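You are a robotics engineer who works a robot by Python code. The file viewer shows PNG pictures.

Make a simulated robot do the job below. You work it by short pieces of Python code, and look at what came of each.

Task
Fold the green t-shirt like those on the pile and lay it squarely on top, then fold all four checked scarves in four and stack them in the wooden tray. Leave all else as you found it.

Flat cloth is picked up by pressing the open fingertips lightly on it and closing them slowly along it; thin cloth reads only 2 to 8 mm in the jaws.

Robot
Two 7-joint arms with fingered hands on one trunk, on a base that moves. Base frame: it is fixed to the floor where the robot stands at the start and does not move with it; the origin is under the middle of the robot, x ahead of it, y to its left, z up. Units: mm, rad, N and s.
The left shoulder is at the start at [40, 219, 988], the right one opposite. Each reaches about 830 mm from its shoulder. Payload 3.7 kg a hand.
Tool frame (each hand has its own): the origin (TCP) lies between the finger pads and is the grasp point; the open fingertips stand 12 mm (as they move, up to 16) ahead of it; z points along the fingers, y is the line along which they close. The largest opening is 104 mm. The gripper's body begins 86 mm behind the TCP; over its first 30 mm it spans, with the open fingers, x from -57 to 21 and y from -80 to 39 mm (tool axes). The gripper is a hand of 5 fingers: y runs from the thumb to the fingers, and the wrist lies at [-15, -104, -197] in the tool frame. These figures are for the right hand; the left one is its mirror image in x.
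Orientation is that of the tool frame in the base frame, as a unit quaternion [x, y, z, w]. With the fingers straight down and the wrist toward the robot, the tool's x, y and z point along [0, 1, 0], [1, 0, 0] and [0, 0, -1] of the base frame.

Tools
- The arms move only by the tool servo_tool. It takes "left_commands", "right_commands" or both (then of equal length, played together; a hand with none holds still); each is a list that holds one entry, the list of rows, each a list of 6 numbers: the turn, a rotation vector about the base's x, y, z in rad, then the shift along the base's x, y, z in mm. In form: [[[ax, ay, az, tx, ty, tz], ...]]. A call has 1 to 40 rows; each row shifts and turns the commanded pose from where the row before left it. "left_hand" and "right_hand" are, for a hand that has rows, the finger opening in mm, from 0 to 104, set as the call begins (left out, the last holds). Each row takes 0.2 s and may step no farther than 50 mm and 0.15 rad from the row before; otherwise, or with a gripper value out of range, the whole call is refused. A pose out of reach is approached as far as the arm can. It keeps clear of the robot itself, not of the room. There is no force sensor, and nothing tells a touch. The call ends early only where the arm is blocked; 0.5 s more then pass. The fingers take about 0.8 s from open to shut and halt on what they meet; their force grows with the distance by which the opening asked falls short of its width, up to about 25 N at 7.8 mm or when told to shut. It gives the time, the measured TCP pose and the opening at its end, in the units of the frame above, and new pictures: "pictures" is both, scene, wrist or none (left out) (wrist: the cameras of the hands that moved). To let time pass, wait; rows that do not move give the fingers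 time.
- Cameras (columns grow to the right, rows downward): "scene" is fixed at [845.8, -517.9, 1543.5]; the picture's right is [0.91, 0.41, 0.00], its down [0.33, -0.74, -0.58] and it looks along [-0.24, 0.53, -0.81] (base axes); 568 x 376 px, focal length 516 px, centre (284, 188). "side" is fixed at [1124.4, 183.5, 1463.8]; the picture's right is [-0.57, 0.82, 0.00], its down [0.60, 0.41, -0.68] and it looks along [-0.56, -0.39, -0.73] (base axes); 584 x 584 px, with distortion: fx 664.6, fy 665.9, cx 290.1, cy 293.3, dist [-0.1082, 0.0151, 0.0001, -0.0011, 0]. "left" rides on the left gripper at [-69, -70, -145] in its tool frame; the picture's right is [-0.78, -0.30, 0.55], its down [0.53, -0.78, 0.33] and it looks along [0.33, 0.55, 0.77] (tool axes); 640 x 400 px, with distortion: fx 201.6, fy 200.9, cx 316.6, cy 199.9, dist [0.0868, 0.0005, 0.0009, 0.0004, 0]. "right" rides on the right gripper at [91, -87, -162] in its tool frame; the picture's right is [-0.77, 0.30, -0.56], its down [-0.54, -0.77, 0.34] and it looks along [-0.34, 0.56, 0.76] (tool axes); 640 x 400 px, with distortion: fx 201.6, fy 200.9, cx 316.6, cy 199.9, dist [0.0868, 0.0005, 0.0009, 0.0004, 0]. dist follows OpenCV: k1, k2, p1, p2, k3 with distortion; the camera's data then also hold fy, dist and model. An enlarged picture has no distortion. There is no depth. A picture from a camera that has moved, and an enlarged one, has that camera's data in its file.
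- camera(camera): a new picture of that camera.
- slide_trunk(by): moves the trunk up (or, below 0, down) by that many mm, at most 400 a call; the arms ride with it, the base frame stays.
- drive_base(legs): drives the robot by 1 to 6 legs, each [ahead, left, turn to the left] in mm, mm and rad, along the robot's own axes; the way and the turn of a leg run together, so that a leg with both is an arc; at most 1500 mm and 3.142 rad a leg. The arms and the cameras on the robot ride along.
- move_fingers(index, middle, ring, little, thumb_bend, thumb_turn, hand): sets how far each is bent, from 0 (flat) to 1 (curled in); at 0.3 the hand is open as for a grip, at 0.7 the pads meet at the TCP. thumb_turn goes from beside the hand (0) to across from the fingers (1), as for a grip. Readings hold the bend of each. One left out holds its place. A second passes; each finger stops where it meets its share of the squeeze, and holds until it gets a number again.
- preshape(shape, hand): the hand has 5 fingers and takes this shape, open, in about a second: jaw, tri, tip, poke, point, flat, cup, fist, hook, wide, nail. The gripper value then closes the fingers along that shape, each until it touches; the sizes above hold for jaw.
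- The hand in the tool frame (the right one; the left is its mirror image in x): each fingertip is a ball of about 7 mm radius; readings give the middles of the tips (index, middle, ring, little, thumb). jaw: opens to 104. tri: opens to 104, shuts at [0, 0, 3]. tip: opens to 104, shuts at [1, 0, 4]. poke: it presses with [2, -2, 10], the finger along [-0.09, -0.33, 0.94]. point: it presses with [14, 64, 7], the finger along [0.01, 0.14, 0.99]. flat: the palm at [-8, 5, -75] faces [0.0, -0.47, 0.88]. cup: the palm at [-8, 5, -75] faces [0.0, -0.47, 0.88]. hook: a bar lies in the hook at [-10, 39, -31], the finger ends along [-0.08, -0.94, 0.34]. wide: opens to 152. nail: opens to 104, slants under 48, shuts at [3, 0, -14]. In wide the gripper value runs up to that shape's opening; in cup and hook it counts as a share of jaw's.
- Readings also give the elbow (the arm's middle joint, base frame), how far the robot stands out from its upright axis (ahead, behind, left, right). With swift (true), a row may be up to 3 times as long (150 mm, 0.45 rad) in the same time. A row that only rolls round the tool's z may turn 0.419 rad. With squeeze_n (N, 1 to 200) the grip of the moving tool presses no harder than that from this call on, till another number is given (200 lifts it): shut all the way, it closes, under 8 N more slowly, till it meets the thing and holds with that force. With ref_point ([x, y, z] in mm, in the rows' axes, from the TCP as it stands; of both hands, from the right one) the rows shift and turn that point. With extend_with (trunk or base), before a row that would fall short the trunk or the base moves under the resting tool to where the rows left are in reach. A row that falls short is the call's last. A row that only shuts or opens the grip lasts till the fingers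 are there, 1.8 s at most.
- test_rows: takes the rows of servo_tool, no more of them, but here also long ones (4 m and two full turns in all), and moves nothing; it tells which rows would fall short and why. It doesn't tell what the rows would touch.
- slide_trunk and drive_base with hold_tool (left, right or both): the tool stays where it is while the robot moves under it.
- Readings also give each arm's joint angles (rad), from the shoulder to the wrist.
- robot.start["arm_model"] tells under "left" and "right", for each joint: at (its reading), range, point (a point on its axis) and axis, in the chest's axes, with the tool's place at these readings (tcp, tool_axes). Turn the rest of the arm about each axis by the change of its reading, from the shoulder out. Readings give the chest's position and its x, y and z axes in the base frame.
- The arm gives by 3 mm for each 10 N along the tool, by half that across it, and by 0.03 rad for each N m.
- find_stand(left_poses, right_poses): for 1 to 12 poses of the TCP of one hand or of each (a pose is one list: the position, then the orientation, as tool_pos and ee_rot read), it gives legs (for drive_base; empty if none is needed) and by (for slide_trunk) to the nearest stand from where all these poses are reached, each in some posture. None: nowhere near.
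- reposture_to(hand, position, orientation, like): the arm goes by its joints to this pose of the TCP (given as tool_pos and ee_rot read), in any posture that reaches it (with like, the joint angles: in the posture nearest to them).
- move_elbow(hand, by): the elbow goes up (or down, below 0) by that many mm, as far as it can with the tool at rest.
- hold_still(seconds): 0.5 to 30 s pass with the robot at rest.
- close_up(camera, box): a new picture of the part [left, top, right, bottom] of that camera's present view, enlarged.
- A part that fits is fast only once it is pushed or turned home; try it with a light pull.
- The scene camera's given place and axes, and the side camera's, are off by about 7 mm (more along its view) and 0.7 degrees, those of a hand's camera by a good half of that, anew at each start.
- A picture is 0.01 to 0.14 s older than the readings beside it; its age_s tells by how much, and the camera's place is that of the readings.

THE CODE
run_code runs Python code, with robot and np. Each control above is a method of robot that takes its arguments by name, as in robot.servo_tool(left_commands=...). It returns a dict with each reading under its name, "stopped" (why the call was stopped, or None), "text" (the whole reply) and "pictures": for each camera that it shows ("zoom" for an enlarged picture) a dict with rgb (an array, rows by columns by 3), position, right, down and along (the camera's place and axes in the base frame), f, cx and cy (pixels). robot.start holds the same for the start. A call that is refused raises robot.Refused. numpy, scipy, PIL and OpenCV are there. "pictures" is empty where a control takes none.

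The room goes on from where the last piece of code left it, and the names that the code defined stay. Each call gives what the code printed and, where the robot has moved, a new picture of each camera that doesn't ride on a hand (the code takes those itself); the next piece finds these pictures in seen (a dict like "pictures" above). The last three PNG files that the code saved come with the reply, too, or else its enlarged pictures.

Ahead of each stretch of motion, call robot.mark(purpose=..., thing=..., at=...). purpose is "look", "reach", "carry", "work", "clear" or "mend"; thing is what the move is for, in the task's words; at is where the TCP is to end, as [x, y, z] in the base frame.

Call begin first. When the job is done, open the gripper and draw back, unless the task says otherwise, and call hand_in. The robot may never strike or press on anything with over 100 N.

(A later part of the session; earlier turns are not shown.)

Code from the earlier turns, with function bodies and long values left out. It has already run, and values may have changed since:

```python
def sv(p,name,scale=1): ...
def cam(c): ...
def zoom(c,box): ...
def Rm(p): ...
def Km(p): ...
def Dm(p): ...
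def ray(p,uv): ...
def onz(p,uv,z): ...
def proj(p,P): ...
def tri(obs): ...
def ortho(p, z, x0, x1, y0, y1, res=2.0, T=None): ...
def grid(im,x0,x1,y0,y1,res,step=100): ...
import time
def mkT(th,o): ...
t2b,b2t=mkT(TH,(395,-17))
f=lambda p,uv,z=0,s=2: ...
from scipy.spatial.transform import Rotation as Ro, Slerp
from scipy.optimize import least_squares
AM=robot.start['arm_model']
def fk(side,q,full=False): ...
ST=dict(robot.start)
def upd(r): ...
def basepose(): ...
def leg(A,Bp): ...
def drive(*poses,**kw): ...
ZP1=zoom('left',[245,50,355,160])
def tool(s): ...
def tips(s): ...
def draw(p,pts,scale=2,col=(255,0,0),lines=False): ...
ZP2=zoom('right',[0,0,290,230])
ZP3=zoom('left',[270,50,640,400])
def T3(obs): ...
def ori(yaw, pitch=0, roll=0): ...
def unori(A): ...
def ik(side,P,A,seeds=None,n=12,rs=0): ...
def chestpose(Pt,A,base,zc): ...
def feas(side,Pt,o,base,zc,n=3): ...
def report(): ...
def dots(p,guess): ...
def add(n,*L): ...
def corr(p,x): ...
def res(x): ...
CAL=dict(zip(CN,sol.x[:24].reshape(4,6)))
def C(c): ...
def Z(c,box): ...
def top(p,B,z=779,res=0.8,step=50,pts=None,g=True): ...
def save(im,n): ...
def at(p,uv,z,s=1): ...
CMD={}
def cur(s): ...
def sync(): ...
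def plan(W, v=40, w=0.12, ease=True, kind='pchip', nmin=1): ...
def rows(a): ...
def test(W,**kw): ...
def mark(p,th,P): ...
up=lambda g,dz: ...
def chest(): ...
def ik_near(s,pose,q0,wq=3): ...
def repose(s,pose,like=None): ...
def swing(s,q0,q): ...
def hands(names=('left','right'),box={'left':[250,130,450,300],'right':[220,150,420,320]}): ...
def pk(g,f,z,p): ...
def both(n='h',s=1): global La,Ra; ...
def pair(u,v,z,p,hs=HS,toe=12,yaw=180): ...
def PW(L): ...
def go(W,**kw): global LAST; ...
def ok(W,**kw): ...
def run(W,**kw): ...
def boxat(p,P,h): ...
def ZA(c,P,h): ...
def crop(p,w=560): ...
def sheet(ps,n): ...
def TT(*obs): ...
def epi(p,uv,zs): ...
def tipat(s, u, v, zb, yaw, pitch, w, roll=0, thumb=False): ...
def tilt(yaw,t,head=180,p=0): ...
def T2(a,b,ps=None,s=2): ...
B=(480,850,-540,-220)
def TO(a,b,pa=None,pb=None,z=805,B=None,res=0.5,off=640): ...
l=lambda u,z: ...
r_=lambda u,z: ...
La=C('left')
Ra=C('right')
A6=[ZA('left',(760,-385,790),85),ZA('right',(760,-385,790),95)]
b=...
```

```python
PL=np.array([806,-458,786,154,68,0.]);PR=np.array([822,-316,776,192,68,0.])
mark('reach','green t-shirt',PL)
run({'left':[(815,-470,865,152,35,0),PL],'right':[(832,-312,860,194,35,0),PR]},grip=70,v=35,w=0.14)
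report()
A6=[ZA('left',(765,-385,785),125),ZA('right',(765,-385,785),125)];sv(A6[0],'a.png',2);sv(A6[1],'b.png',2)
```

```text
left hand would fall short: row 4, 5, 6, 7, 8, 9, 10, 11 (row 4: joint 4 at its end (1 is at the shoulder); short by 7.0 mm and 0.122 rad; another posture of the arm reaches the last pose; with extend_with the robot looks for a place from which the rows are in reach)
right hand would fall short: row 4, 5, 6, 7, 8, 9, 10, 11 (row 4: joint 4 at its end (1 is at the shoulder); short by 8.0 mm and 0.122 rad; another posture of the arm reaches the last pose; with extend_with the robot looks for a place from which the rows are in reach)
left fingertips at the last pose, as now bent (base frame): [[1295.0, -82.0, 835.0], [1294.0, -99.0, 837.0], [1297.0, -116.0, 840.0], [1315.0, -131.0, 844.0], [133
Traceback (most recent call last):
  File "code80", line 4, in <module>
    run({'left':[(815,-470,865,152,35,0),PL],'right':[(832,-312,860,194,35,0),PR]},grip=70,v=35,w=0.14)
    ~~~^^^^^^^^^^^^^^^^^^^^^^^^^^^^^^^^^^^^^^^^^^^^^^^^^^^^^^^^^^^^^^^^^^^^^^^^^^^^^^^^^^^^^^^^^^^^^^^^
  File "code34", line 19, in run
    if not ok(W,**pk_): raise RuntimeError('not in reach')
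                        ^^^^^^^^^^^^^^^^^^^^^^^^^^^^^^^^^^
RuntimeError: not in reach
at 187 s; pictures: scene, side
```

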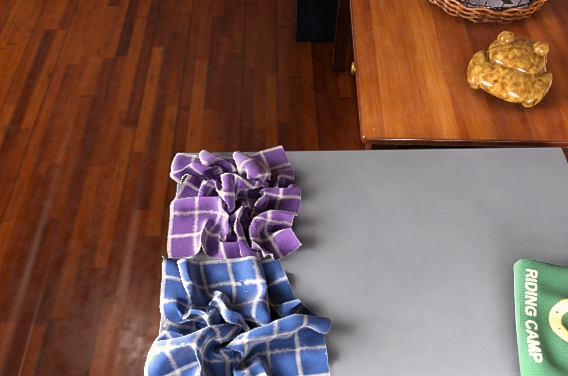

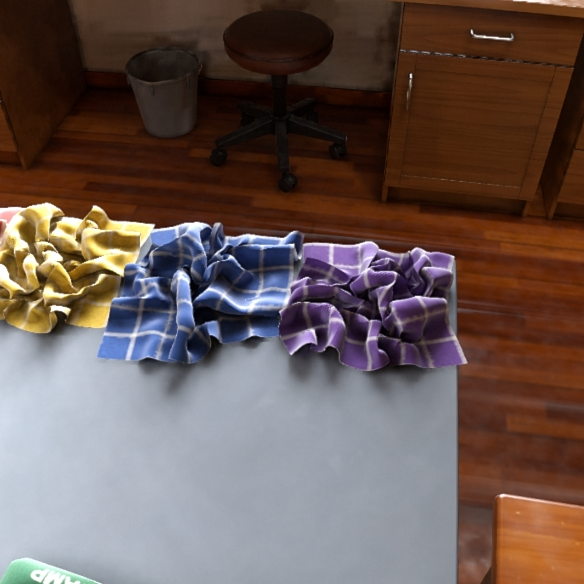

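```python
def wdist(s,x):
    o,Rc=chest();A=ori(*x[3:]);w=t2b(np.array(x[:3],float))+A@np.array([15 if s=='left' else -15,-104,-197]);sh=o+Rc@np.array([38.6,220 if s=='left' else -218,0.5]);return np.linalg.norm(w-sh)
def wd(W,**kw):
    pl=plan(W,**kw)
    for s,a in pl.items():
        d=[wdist(s,x) for x in a];print(s,'wrist dist',round(min(d)),round(max(d)))
W={'left':[(785,-470,868,152,22,0),(792,-463,822,153,48,0),PL],'right':[(800,-312,862,194,22,0),(808,-314,815,193,48,0),PR]}
wd(W);run(W,grip=70,v=35,w=0.14)
report()
A6=[ZA('left',(765,-385,785),125),ZA('right',(765,-385,785),125)];sv(A6[0],'a.png',2);sv(A6[1],'b.png',2)
```

```text
left wrist dist 238 358
right wrist dist 234 368
left [ 805.3 -457.9  786.4  153.8   68.     0.2] err [-0.7  0.1  0.4 -0.2 -0.   0.2] w 70.6 t 190.4
right [ 821.9 -316.   776.5  192.3   67.8   -0.2] err [-0.1 -0.   0.5  0.3 -0.2 -0.2] w 71.6 t 190.4
left [ 805.3 -457.9  786.4] [153.8  68.    0.2] w 70.6 q [0.64, 0.87, -1.8, 2.02, -1.54, -1.25, 2.17] elbow [1025. -823.  907.]
right [ 821.9 -316.   776.5] [192.3  67.8  -0.2] w 71.6 q [0.7, 0.6, -1.98, 1.99, -1.36, -1.64, 1.91] elbow [995.  12. 872.]
base [1198.8 -378.6  179.1] chest z 1084.8 t 190.4
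at 190 s; pictures: scene, side, a.png, b.png
```

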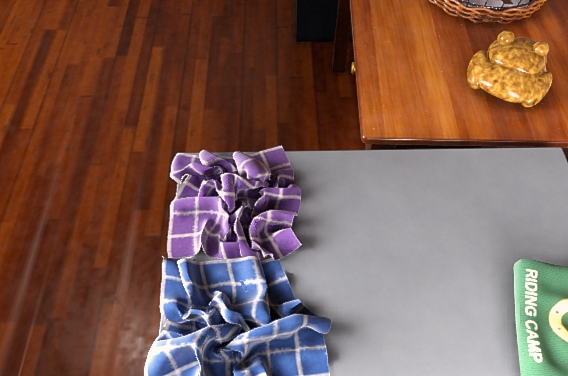

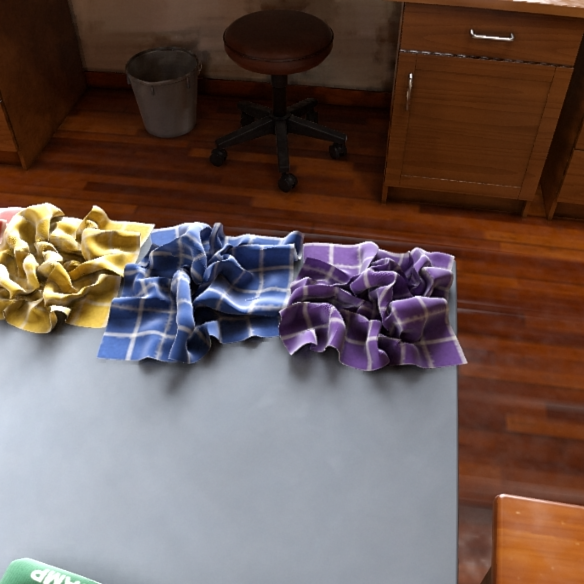

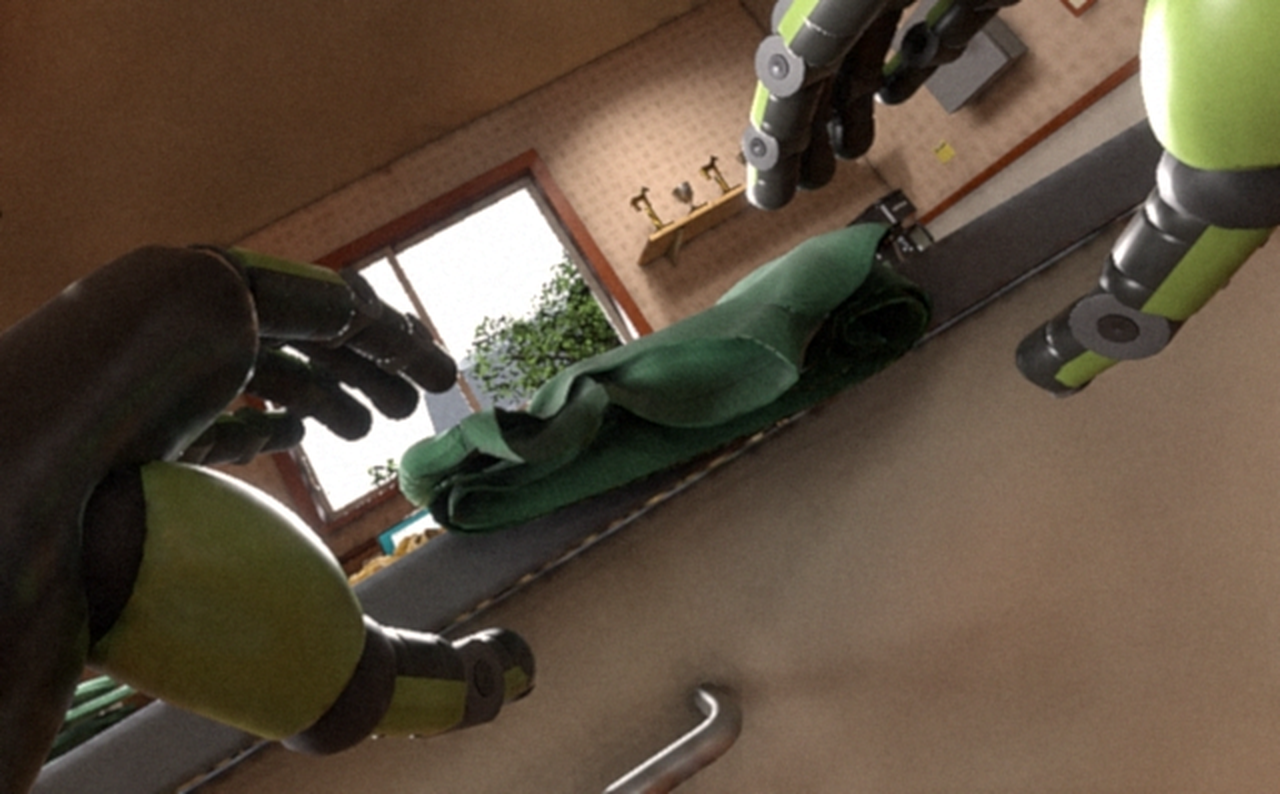

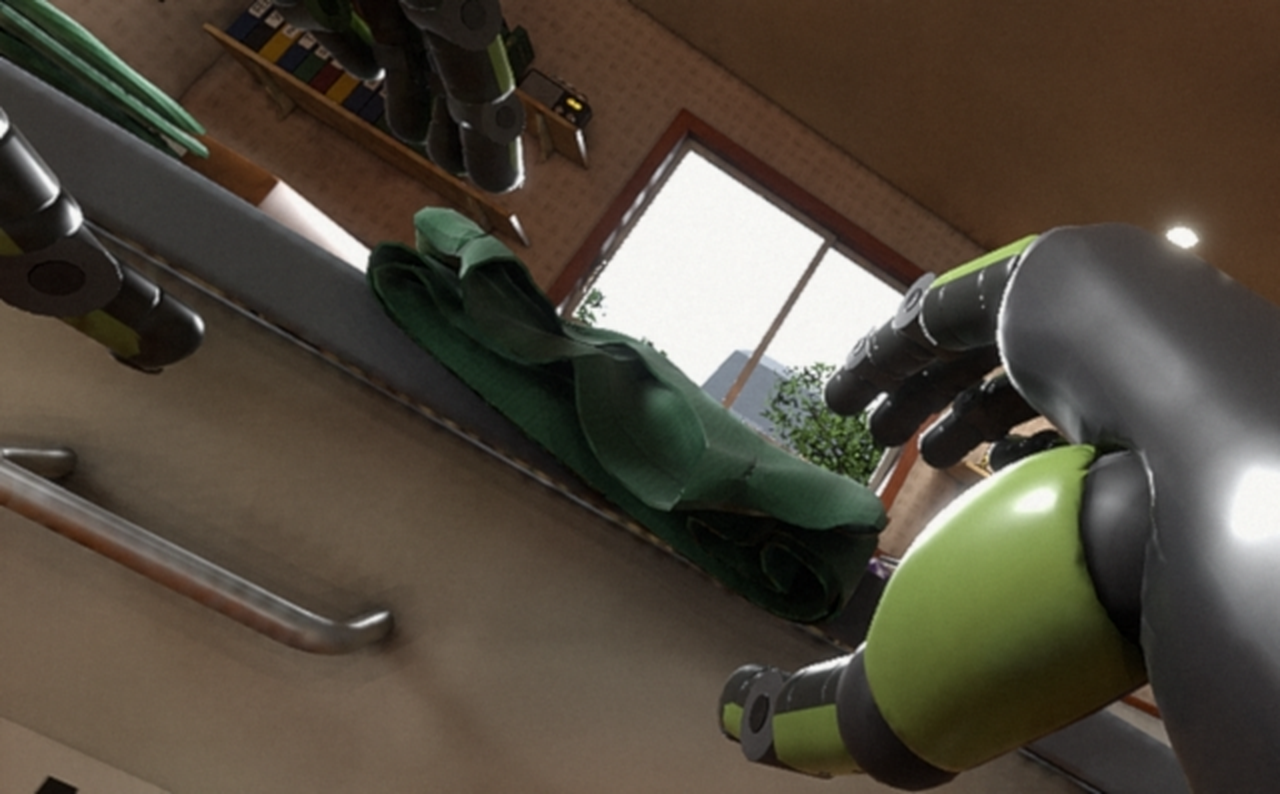

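```python
for n,a,b in[('hemL side',(432,505),(372,270)),('shL',(400,470),(420,215)),('tipL',(520,460),(462,275)),('neck',(600,392),(575,358)),('tipR',(797,378),(668,510)),('shR',(888,225),(887,522)),('hemR side',(930,310),(838,600)),('rib seam L',(497,410),(486,235))]:
    print(n,T2(a,b))
def onu(p,uv,u):
    d=ray(p,np.array(uv,float)/2)[0];o=b2t(p['position']);dd=b2t(p['position']+d)-o;return (o+dd*(u-o[0])/dd[0]).round()
print('hem bottom L',onu(A6[0],(470,532),767),onu(A6[0],(520,523),768),'hem bottom R',onu(A6[1],(800,618),776),onu(A6[1],(740,583),775))
print('table edge',onu(A6[0],(355,590),745),onu(A6[1],(300,222),745),onu(A6[0],(1140,125),743))
```

```text
hemL side (array([ 775.5, -463.3,  784.4]), [6.2, 6.2])
shL (array([ 761.2, -469.4,  804.3]), [2.8, 2.8])
tipL (array([ 794.8, -434. ,  788.1]), [0.3, 0.3])
neck (array([ 779. , -401. ,  790.6]), [4.3, 4.3])
tipR (array([ 796.7, -352.9,  765.3]), [3.4, 3.4])
shR (array([ 784.6, -292.3,  793.8]), [1.6, 1.6])
hemR side (array([ 774.4, -291.4,  764.4]), [0.9, 0.9])
rib seam L (array([ 800.4, -433. ,  801.5]), [1.1, 1.1])
hem bottom L [ 767. -458.  778.] [ 768. -443.  773.] hem bottom R [ 776. -300.  753.] [ 775. -322.  753.]
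table edge [ 745. -503.  781.] [ 745. -505.  781.] [ 743. -146.  785.]
at 190 s; pictures: none, as the robot has not moved
```

```python
GL=np.array([748,-446,802,154,68,0.]);GR=np.array([763,-317,783,192,68,0.])
mark('reach','green t-shirt',GL)
run({'left':[GL+[14,-5,-6,0,0,0],GL],'right':[GR+[14,2,-4,0,0,0],GR]},v=15)
A6=[ZA('left',(765,-400,785),125),ZA('right',(765,-360,785),125)];sheet(A6,'a')
run({'left':[GL],'right':[GR+[0,0,4,0,0,0]]},grip=0,sq=7,hold=7)
print(ST['left_fingertips'],ST['right_fingertips'])
A6=[ZA('left',(765,-400,785),125),ZA('right',(765,-360,785),125)];sheet(A6,'b')
```

```text
left [ 747.2 -446.2  801.9  153.8   68.     0.2] err [-0.8 -0.2 -0.1 -0.2 -0.   0.2] w 70.6 t 192.5
right [ 762.2 -317.1  783.6  192.3   67.8   -0.2] err [-0.8 -0.1  0.6  0.3 -0.2 -0.2] w 71.6 t 192.5
a offsets [  0 640]
left [ 749.5 -446.4  801.3  153.8   67.6    0.2] err [ 1.5 -0.4 -0.7 -0.2 -0.4  0.2] w 13.9 t 194.6
right [ 762.4 -317.7  787.8  192.3   67.8   -0.2] err [-0.6 -0.7  0.8  0.3 -0.2 -0.2] w 12.4 t 194.6
[[-6.2, 11.3, 3.8], [10.9, 9.2, 4.1], [26.7, 11.0, 1.8], [43.7, 14.3, -12.3], [-1.8, -22.8, 4.6]] [[5.9, 13.0, 5.0], [-11.4, 10.1, 4.9], [-27.0, 15.3, -0.1], [-43.0, 14.6, -12.2], [0.9, -18.1, 2.8]]
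b offsets [  0 640]
at 197 s; pictures: scene, side, a.png, b.png
```

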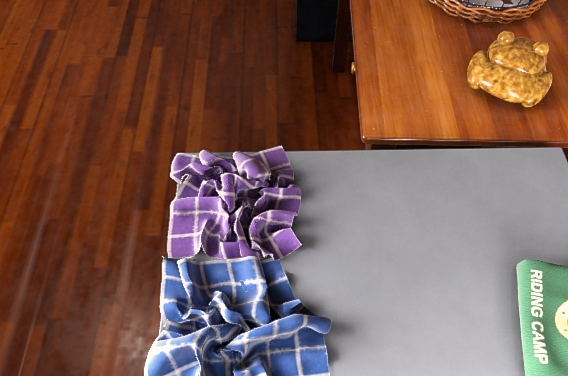

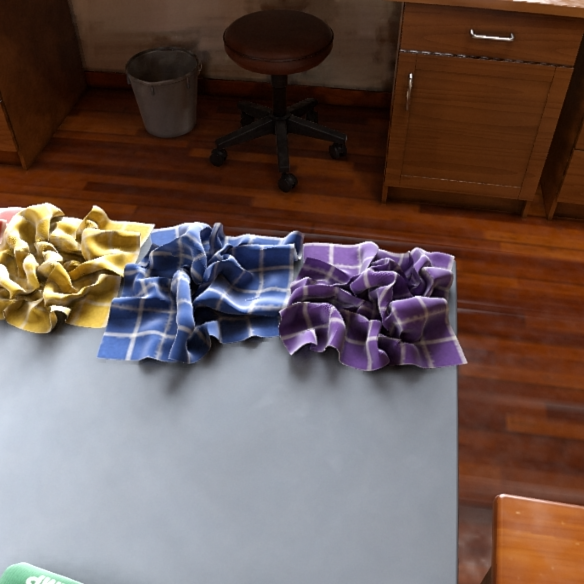

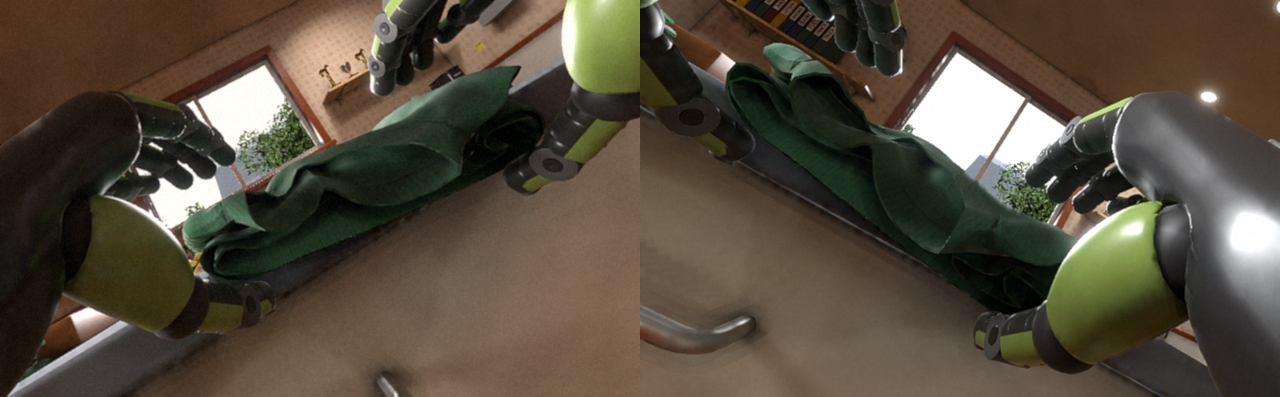

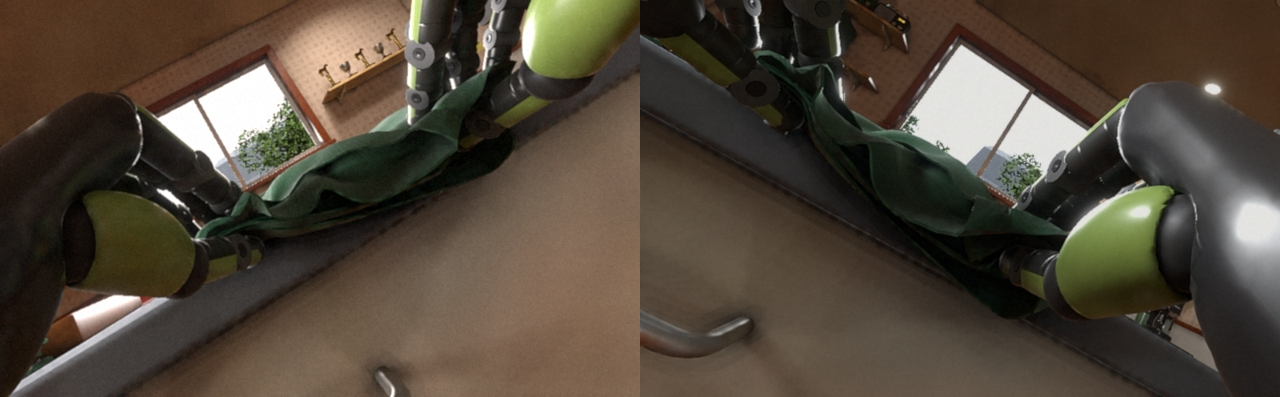

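```python
A7=[ZA('left',(765,-320,775),45),ZA('right',(765,-325,775),55)];sv(A7[0],'a.png',2);sv(A7[1],'b.png',2)
```

```text
at 197 s; pictures: a.png, b.png
```

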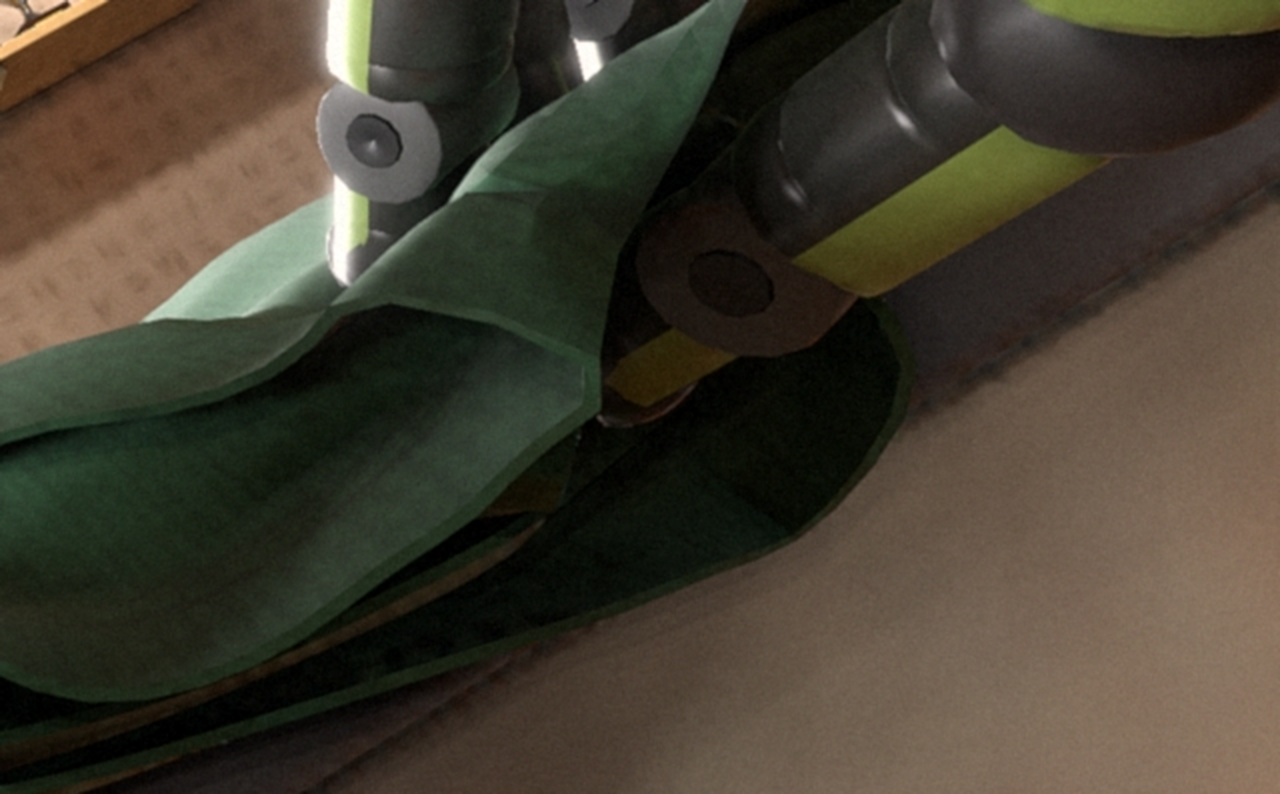

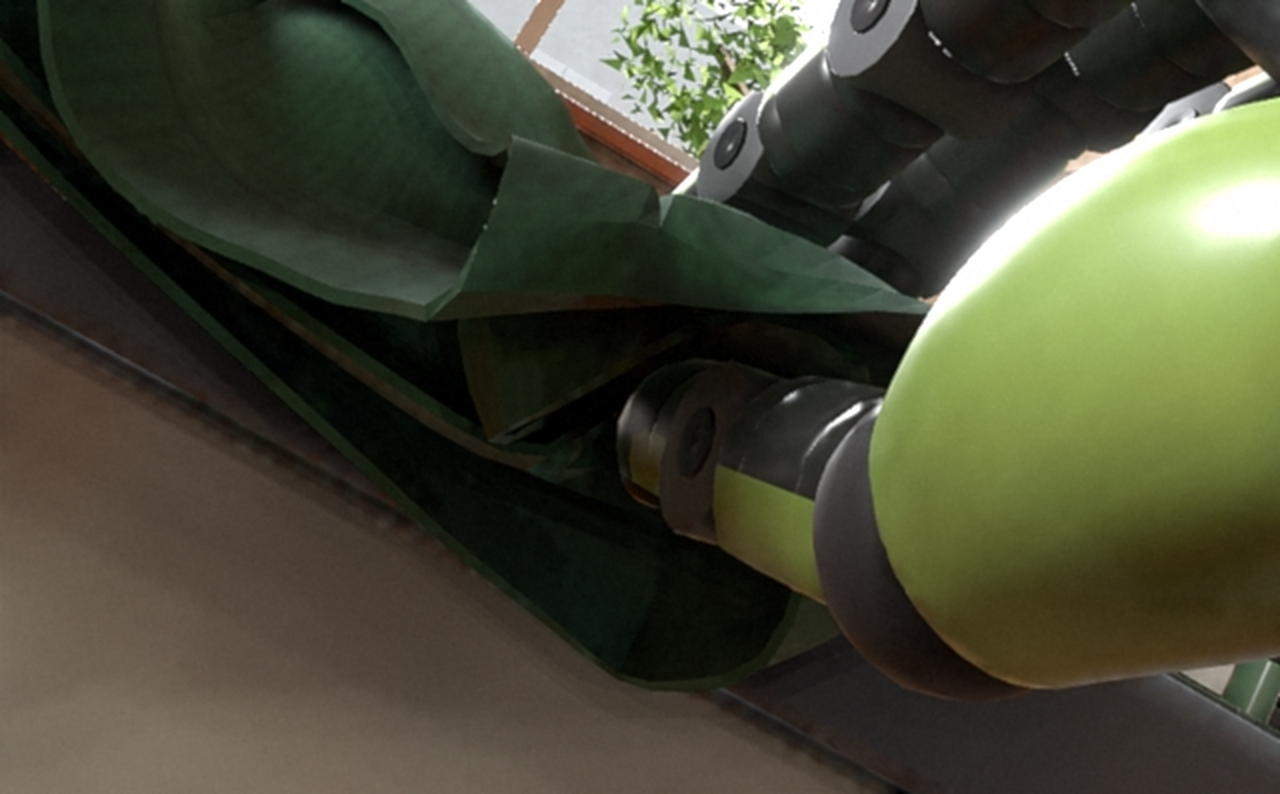

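```python
mark('carry','green t-shirt',(660,-440,1075))
W={'left':[(742,-446,835,155,66,0),(690,-443,935,158,55,0),(650,-440,1010,161,45,0),(650,-440,1075,162,40,0)],
   'right':[(754,-317,830,193,66,0),(697,-313,935,196,55,0),(650,-309,1010,199,45,0),(650,-309,1075,200,40,0)]}
wd(W);run(W,sq=11,v=24)
print(ST['left_fingertips'],ST['right_fingertips']);both();report()
```

```text
left wrist dist 299 376
right wrist dist 297 383
left [ 649.5 -440.1 1074.   161.9   40.1    0. ] err [-0.5 -0.1 -1.  -0.1  0.1  0. ] w 0.0 t 201.1
right [ 649.5 -309.3 1075.7  199.9   40.3   -0.1] err [-0.5 -0.3  0.7 -0.1  0.3 -0.1] w 0.0 t 201.1
[[-7.4, 2.1, 4.2], [11.0, 1.9, 4.1], [27.1, -0.8, 0.0], [42.0, 1.9, -11.8], [-0.1, -16.5, 4.5]] [[5.0, 5.3, 5.2], [-12.5, 4.0, 5.5], [-26.8, 0.1, -0.3], [-41.9, 2.4, -11.9], [0.9, -13.5, 3.9]]
left [ 649.5 -440.1 1074. ] [161.9  40.1   0. ] w 0.0 q [1.69, 0.78, -1.44, 2.14, 0.51, -1.12, 1.31] elbow [ 915. -800. 1116.]
right [ 649.5 -309.3 1075.7] [199.9  40.3  -0.1] w 0.0 q [1.76, 0.77, -1.52, 2.11, 0.52, -1.03, 1.33] elbow [ 927.   54. 1131.]
base [1198.8 -378.6  179.1] chest z 1084.3 t 201.1
at 201 s; pictures: scene, side, h.png
```

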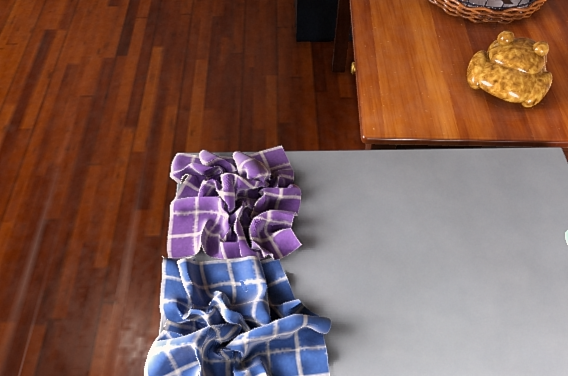

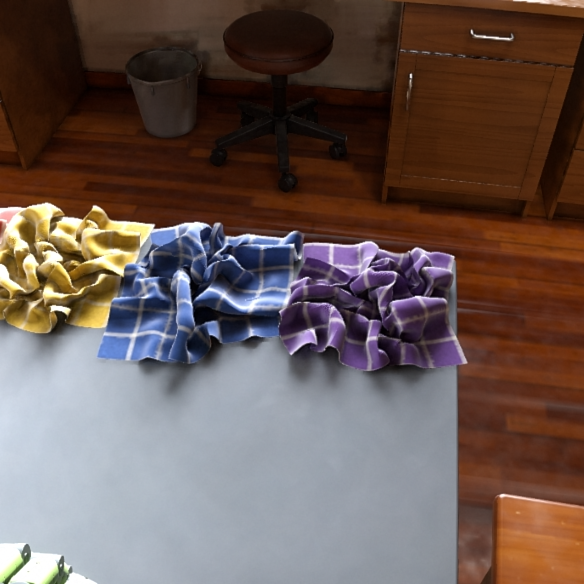

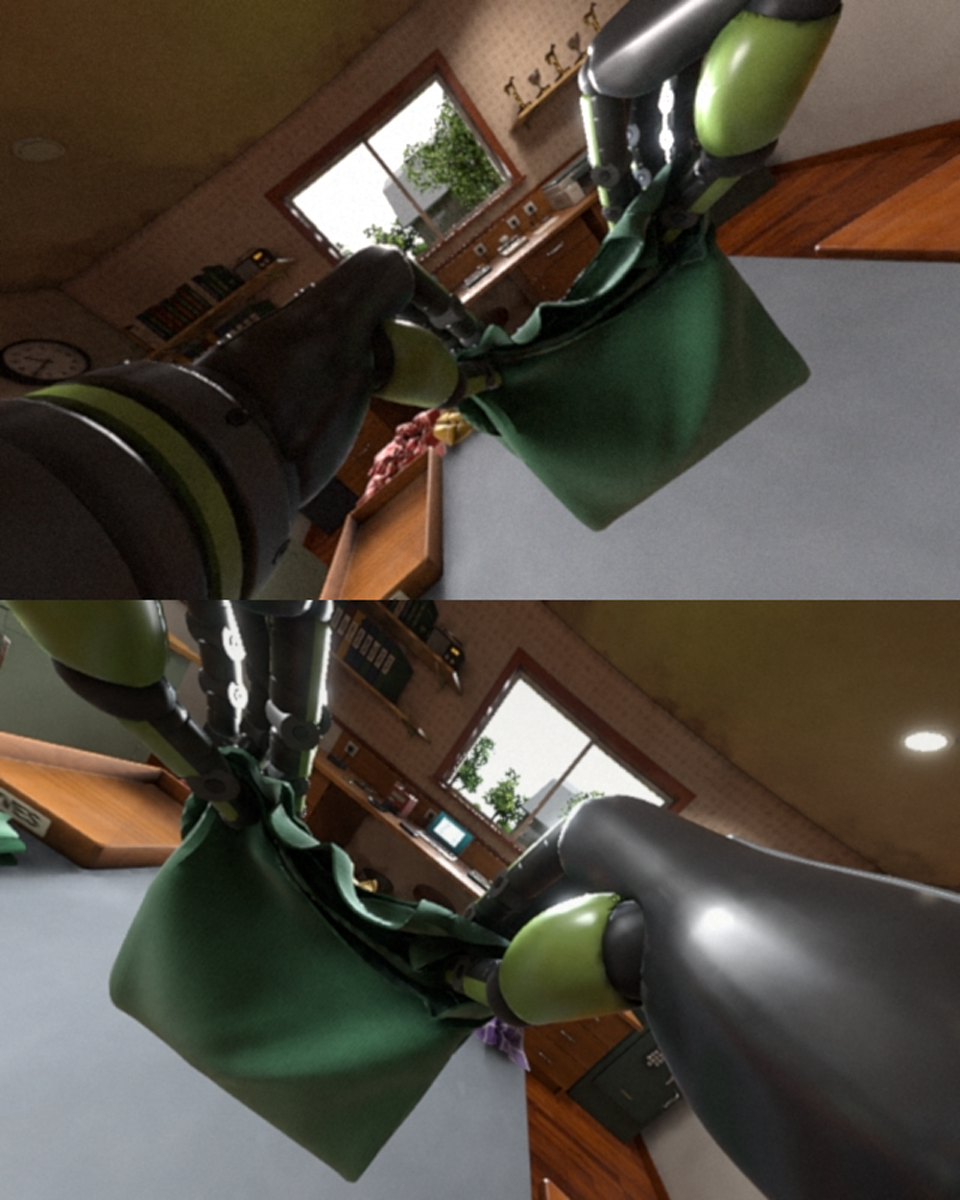

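```python
print(T2((597,529),(111,398),(La,Ra),1.5),T2((808,378),(352,582),(La,Ra),1.5))
def ikpath(s,poses,base,zc,q0):
    rg=np.array(AM[s]['range']);out=[];q=np.array(q0,float)
    for x in poses:
        P,A=chestpose(np.array(x[:3],float),ori(*x[3:]),base,zc)
        def res(qq):
            p,a,pts=fk(s,qq,True);return np.r_[(p-P),200*Ro.from_matrix(a@A.T).as_rotvec(),0.5*(qq-q)]
        r=least_squares(res,np.clip(q,rg[:,0]+.1,rg[:,1]-.1),bounds=(rg[:,0]+.08,rg[:,1]-.08));q=r.x
        out.append((np.linalg.norm(r.fun[:6]),q,fk(s,q,True)[2]))
    return out
def lay(u,z,p,v=-810,hs=65.5,toe=19):
    return (u,v+hs,z,-toe,p,0),(u,v-hs,z,toe,p,0)
LP=[lay(725,1060,45),lay(660,1000,42),lay(570,930,40),lay(510,830,40)]
for base in[(200,-1230,30),(150,-1230,30),(230,-1230,45),(280,-1240,45),(150,-1230,15),(300,-1280,55)]:
    print(base)
    for i,s in enumerate(('left','right')):
        o_=ikpath(s,[x[i] for x in LP],base,1085,ST[s+'_joint angles'])
        print('  ',s,[round(e) for e,q,p in o_],'wrist',[p[5].round().tolist() for e,q,p in(o_[0],o_[-1])],'elbow',[p[3].round().tolist() for e,q,p in(o_[0],o_[-1])],'q2,q6',[(round(q[1],2),round(q[5],2)) for e,q,p in(o_[0],o_[-1])])
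```

```text
(array([ 645.7, -457.2,  906.5]), [1.9, 1.9]) (array([ 640.9, -270.1,  900.9]), [2.1, 2.1])
(200, -1230, 30)
   left [0, 0, 0, 0] wrist [[569.0, 329.0, 41.0], [387.0, 431.0, -171.0]] elbow [[287.0, 408.0, 63.0], [145.0, 518.0, -30.0]] q2,q6 [(np.float64(0.69), np.float64(0.51)), (np.float64(1.28), np.float64(0.48))]
   right [0, 0, 0, 14] wrist [[420.0, 71.0, 41.0], [249.0, 163.0, -166.0]] elbow [[353.0, -215.0, 48.0], [327.0, -100.0, -64.0]] q2,q6 [(np.float64(0.05), np.float64(-1.59)), (np.float64(-0.32), np.float64(-1.93))]
(150, -1230, 30)
   left [0, 0, 0, 0] wrist [[612.0, 304.0, 41.0], [430.0, 406.0, -171.0]] elbow [[323.0, 353.0, 51.0], [182.0, 500.0, -46.0]] q2,q6 [(np.float64(0.49), np.float64(0.62)), (np.float64(1.14), np.float64(0.45))]
   right [0, 0, 0, 0] wrist [[463.0, 46.0, 41.0], [283.0, 152.0, -171.0]] elbow [[353.0, -227.0, 43.0], [330.0, -125.0, -87.0]] q2,q6 [(np.float64(0.09), np.float64(-1.45)), (np.float64(-0.24), np.float64(-1.9))]
(230, -1230, 45)
   left [0, 0, 0, 0] wrist [[613.0, 192.0, 41.0], [464.0, 338.0, -171.0]] elbow [[341.0, 301.0, 53.0], [232.0, 468.0, -48.0]] q2,q6 [(np.float64(0.32), np.float64(0.67)), (np.float64(0.96), np.float64(0.54))]
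   right [0, 0, 0, 17] wrist [[402.0, -19.0, 41.0], [265.0, 113.0, -158.0]] elbow [[340.0, -306.0, 51.0], [333.0, -102.0, 29.0]] q2,q6 [(np.float64(0.34), np.float64(-1.87)), (np.float64(-0.32), np.float64(-1.93))]
(280, -1240, 45)
   left [0, 0, 0, 0] wrist [[585.0, 234.0, 41.0], [436.0, 380.0, -171.0]] elbow [[332.0, 301.0, -92.0], [149.0, 416.0, -224.0]] q2,q6 [(np.float64(0.29), np.float64(-1.02)), (np.float64(0.68), np.float64(-1.05))]
   right [0, 0, 2, 42] wrist [[374.0, 23.0, 41.0], [249.0, 130.0, -142.0]] elbow [[339.0, -263.0, 94.0], [334.0, -101.0, 18.0]] q2,q6 [(np.float64(0.21), np.float64(-1.93)), (np.float64(-0.32), np.float64(-1.93))]
(150, -1230, 15)
   left [0, 0, 0, 0] wrist [[513.0, 452.0, 41.0], [310.0, 504.0, -171.0]] elbow [[252.0, 436.0, -94.0], [25.0, 454.0, -215.0]] q2,q6 [(np.float64(0.77), np.float64(-0.87)), (np.float64(0.81), np.float64(-0.83))]
   right [0, 0, 7, 18] wrist [[435.0, 164.0, 41.0], [237.0, 193.0, -173.0]] elbow [[336.0, -112.0, 40.0], [260.0, -99.0, -193.0]] q2,q6 [(np.float64(-0.28), np.float64(-1.22)), (np.float64(-0.32), np.float64(-1.59))]
(300, -1280, 55)
   left [0, 0, 0, 0] wrist [[638.0, 168.0, 41.0], [517.0, 338.0, -171.0]] elbow [[354.0, 241.0, 36.0], [268.0, 435.0, -48.0]] q2,q6 [(np.float64(0.13), np.float64(0.98)), (np.float64(0.8), np.float64(0.82))]
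   right [0, 0, 0, 35] wrist [[394.0, -3.0, 41.0], [287.0, 132.0, -145.0]] elbow [[323.0, -273.0, 132.0], [333.0, -102.0, 26.0]] q2,q6 [(np.float64(0.23), np.float64(-1.93)), (np.float64(-0.32), np.float64(-1.93))]
at 201 s; pictures: none, as the robot has not moved
```

```python
mark('carry','green t-shirt',(610,-890,1075))
t0=time.time()
drive((1135,-945,180),(745,-1335,90),(145,-1250,30));sync();print(time.time()-t0);report();both()
print(ST['left_fingertips'],ST['right_fingertips'])
```

```text
base [  146.1 -1261.4    30.5] t 212.0
146.7868299484253
left [ 580.9 -920.8 1074.3] [13.3 40.1  0.1] w 0.0 q [1.69, 0.78, -1.44, 2.14, 0.51, -1.13, 1.31] elbow [ 167. -751. 1117.]
right [  648.6 -1032.2  1075.3] [51.4 40.3 -0.1] w 0.0 q [1.76, 0.77, -1.52, 2.12, 0.52, -1.03, 1.33] elbow [  602. -1487.  1131.]
base [  146.1 -1261.4    30.5] chest z 1084.4 t 212.0
[[-7.3, 2.9, 3.9], [11.2, 1.9, 4.6], [27.1, -0.8, 0.0], [42.0, 1.9, -11.8], [-2.3, -15.2, 4.5]] [[5.3, 4.0, 5.3], [-12.0, 3.8, 5.8], [-27.9, -0.2, -0.6], [-41.9, 2.4, -11.9], [-3.2, -14.0, 4.6]]
at 212 s; pictures: scene, side, h.png
```

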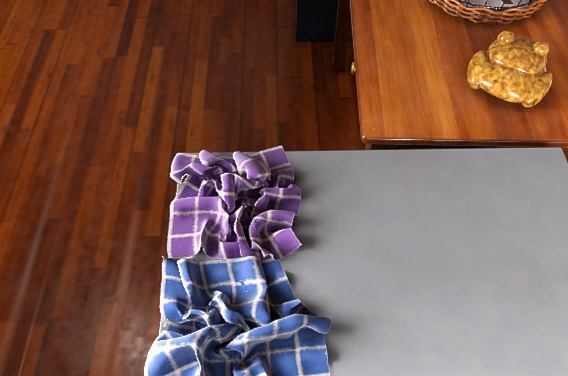

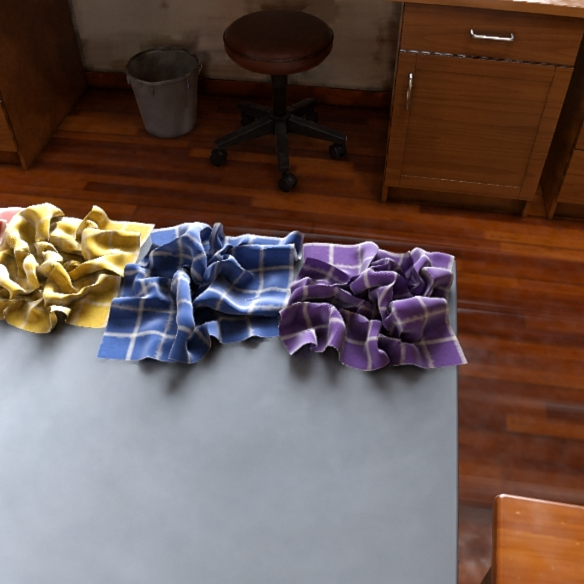

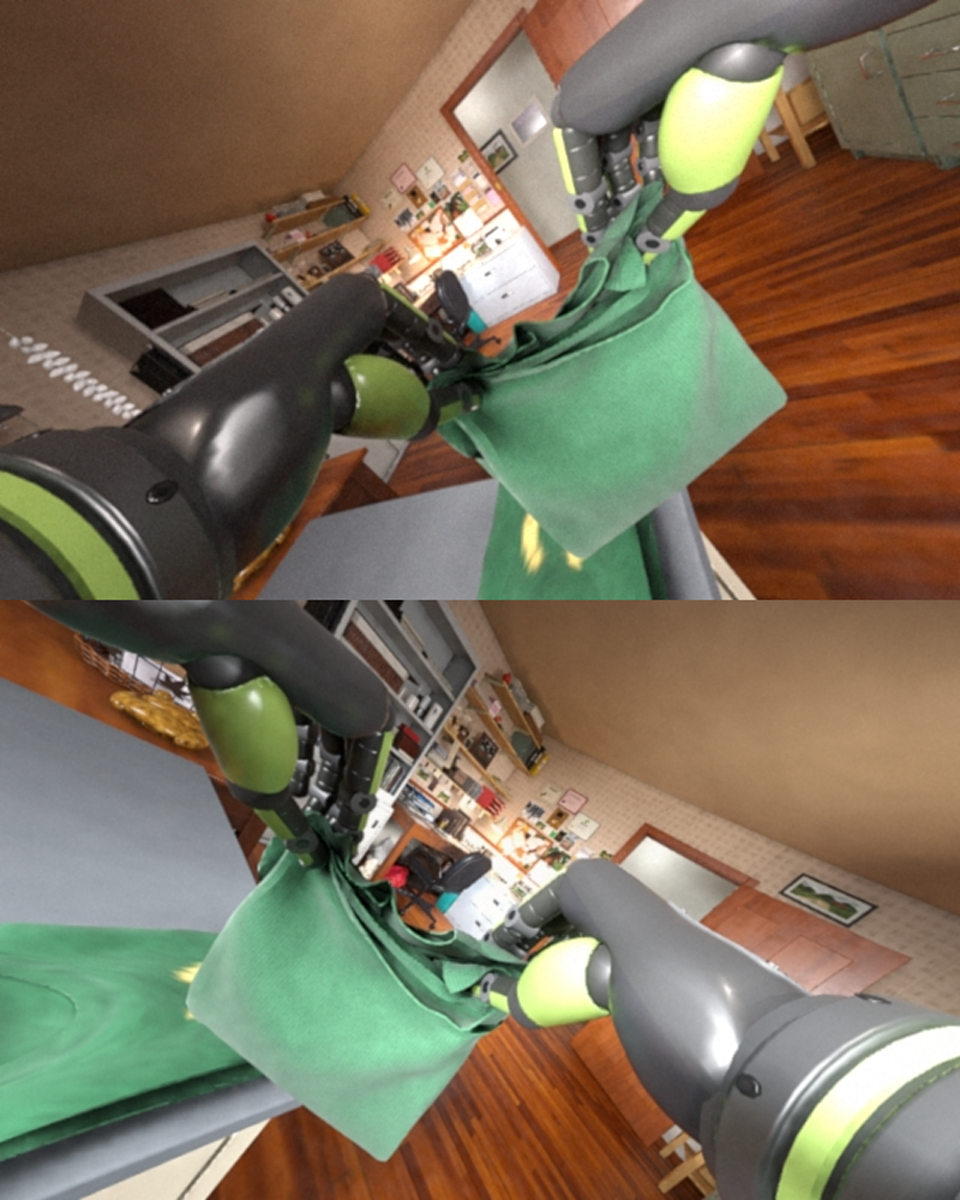

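```python
P1,P2,P3=corr(ZP1,CAL['left']),corr(ZP2,CAL['right']),corr(ZP3,CAL['left'])
h=lambda p:np.array(p)/2
print('corner far -v',TT((P1,h((632,78))),(P2,h((792,612)))),'far +v',TT((P1,h((300,432))),(P2,h((958,372))),(P3,h((1075,62)))))
print('sh -v',TT((P1,h((864,325))),(P2,h((128,262))),(P3,h((985,607)))),'sh +v',TT((P1,h((398,735))),(P2,h((553,42))),(P3,h((733,300)))))
print('shoe ends',TT((P1,h((575,345))),(P2,h((615,352))),(P3,h((1080,340)))),TT((P1,h((470,452))),(P2,h((690,280))),(P3,h((985,262)))))
Bp=(420,780,-960,-660)
save(np.hstack([top(p,Bp,z=812,res=0.6) for p in (P2,P3,Ra)]),'a')
LP=[lay(706,1030,50),lay(690,985,48),lay(610,955,44),lay(540,895,42),lay(510,832,40)]
W=PW(LP);wd(W);print(ok(W,v=28))
```

```text
corner far -v (array([ 727.4, -899.3,  813.8]), [1.0, 1.0]) far +v (array([ 721.2, -714.4,  808.1]), [4.8, 4.3, 4.6])
sh -v (array([ 517.5, -914.4,  811.7]), [0.7, 0.8, 0.7]) sh +v (array([ 510.6, -724.6,  817.2]), [2.5, 2.7, 3.4])
shoe ends (array([ 616.6, -837.2,  813. ]), [2.9, 2.8, 0.6]) (array([ 614.6, -784.9,  814.2]), [1.9, 1.8, 0.8])
left wrist dist 331 585
right wrist dist 336 513
True
at 212 s; pictures: scene, side, a.png
```

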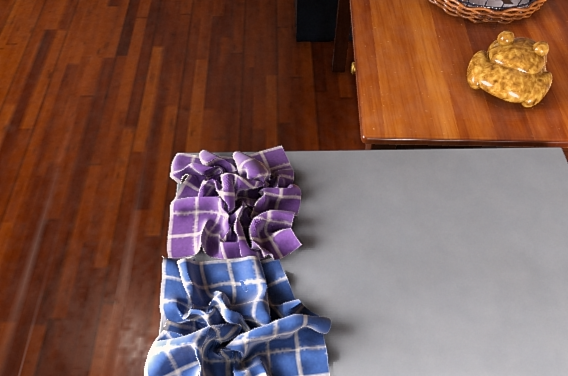

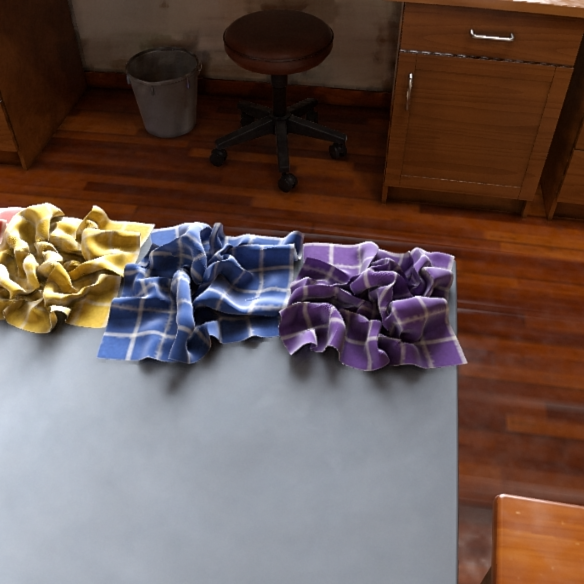

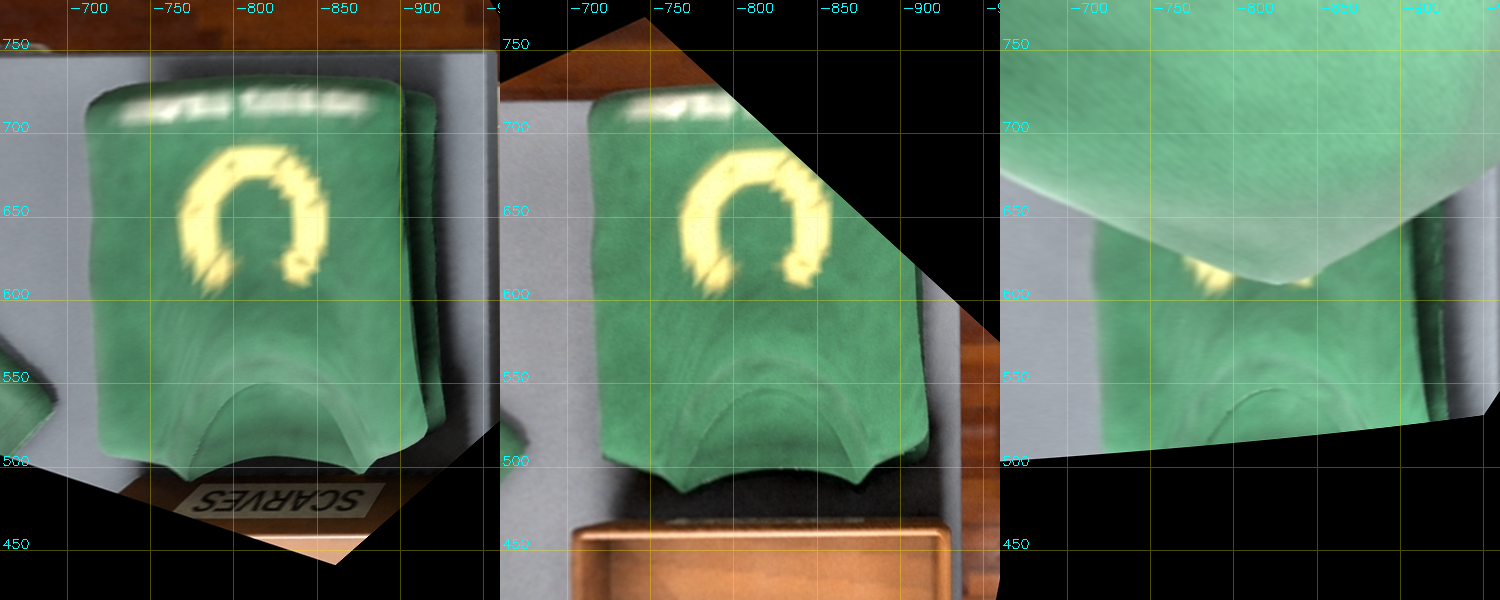

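```python
def lay(u,z,p,yaw=4,hs=65.5,toe=19):
    v=-816+0.04*(u-527);c,s=np.cos(np.radians(yaw)),np.sin(np.radians(yaw))
    return (u-s*hs,v+c*hs,z,yaw-toe+0.5,p,0),(u+s*hs,v-c*hs,z,yaw+toe+0.5,p,0)
W=PW([lay(706,1022,46)])
mark('carry','green t-shirt',lay(527,838,42)[0])
run(W,v=26,w=0.08)
La=C('left');Ra=C('right');both()
```

```text
left [ 701.1 -742.8 1021.4  -14.2   45.8   -0. ] err [-0.3  0.7 -0.6  0.3 -0.2 -0. ] w 0.0 t 215.1
right [ 711.3 -874.2 1022.2   23.9   46.    -0. ] err [ 0.7 -0.1  0.2  0.4  0.  -0. ] w 0.0 t 215.1
at 216 s; pictures: scene, side, h.png
```

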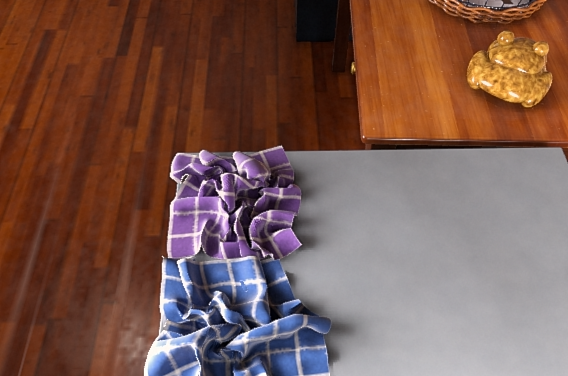

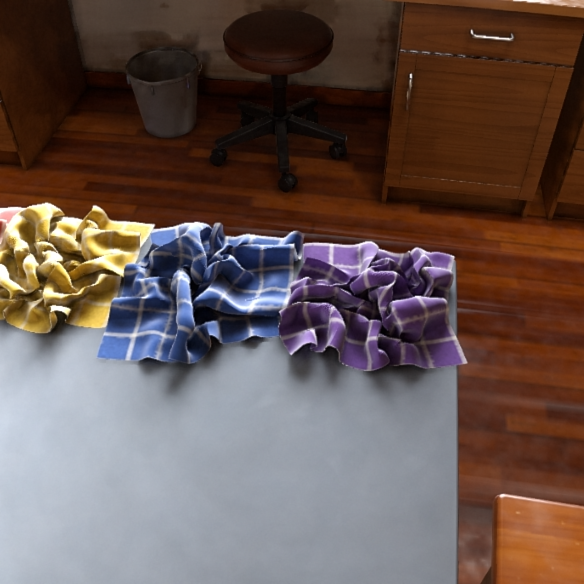

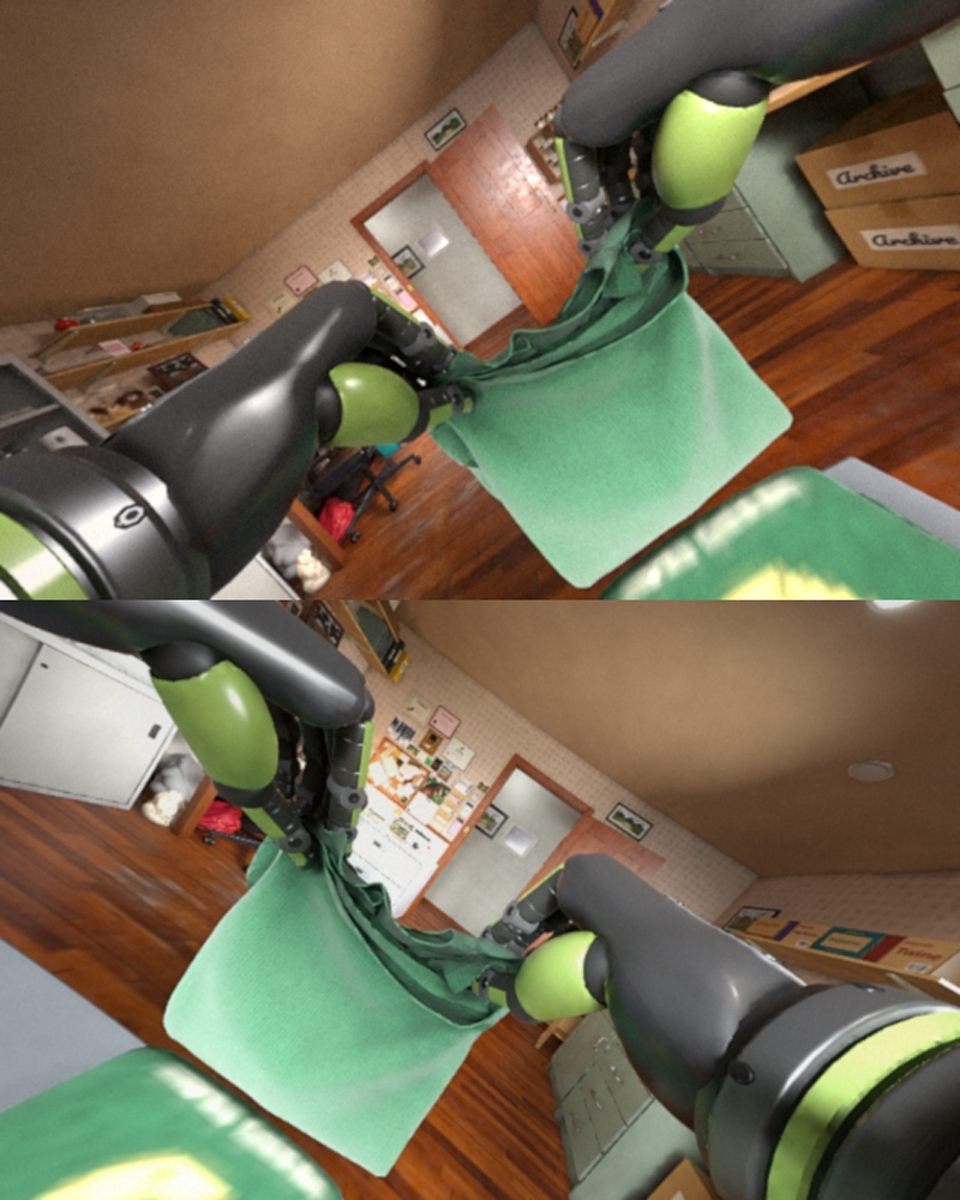

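```python
print('packet',T2((580,586),(165,428),(La,Ra),1.5),T2((792,422),(384,575),(La,Ra),1.5))
print('pile far -v',at(La,(805,467),812,1.5),'far +v',at(Ra,(145,448),812,1.5),'table corner',at(La,(852,458),778,1.5))
```

```text
packet (array([ 722.4, -716.5,  828.8]), [2.0, 2.0]) (array([ 739.8, -914.9,  835.4]), [0.6, 0.6])
pile far -v [[ 731.7 -899.4  812. ]] far +v [[ 716.4 -716.6  812. ]] table corner [[ 750.8 -937.7  778. ]]
at 216 s; pictures: none, as the robot has not moved
```

```python
def lay(u,z,p,v,yaw=4,hs=65.5,toe=19):
    c,s=np.cos(np.radians(yaw)),np.sin(np.radians(yaw))
    return (u-s*hs,v+c*hs,z,yaw-toe+0.5,p,0),(u+s*hs,v-c*hs,z,yaw+toe+0.5,p,0)
W=PW([lay(688,1003,46,-802),lay(640,975,48,-805),lay(578,922,50,-809),lay(543,875,50,-812),lay(530,846,50,-814)])
mark('carry','green t-shirt',W['left'][-1])
run(W,v=20)
La=C('left');Ra=C('right');both()
```

```text
left [ 525.3 -749.3  846.5  -14.5   50.1   -0.3] err [-0.2 -0.6  0.5 -0.   0.1 -0.3] w 0.0 t 219.1
right [ 534.8 -880.1  846.5   24.    49.8   -0.3] err [ 0.2 -0.7  0.5  0.5 -0.2 -0.3] w 0.0 t 219.1
at 219 s; pictures: scene, side, h.png
```

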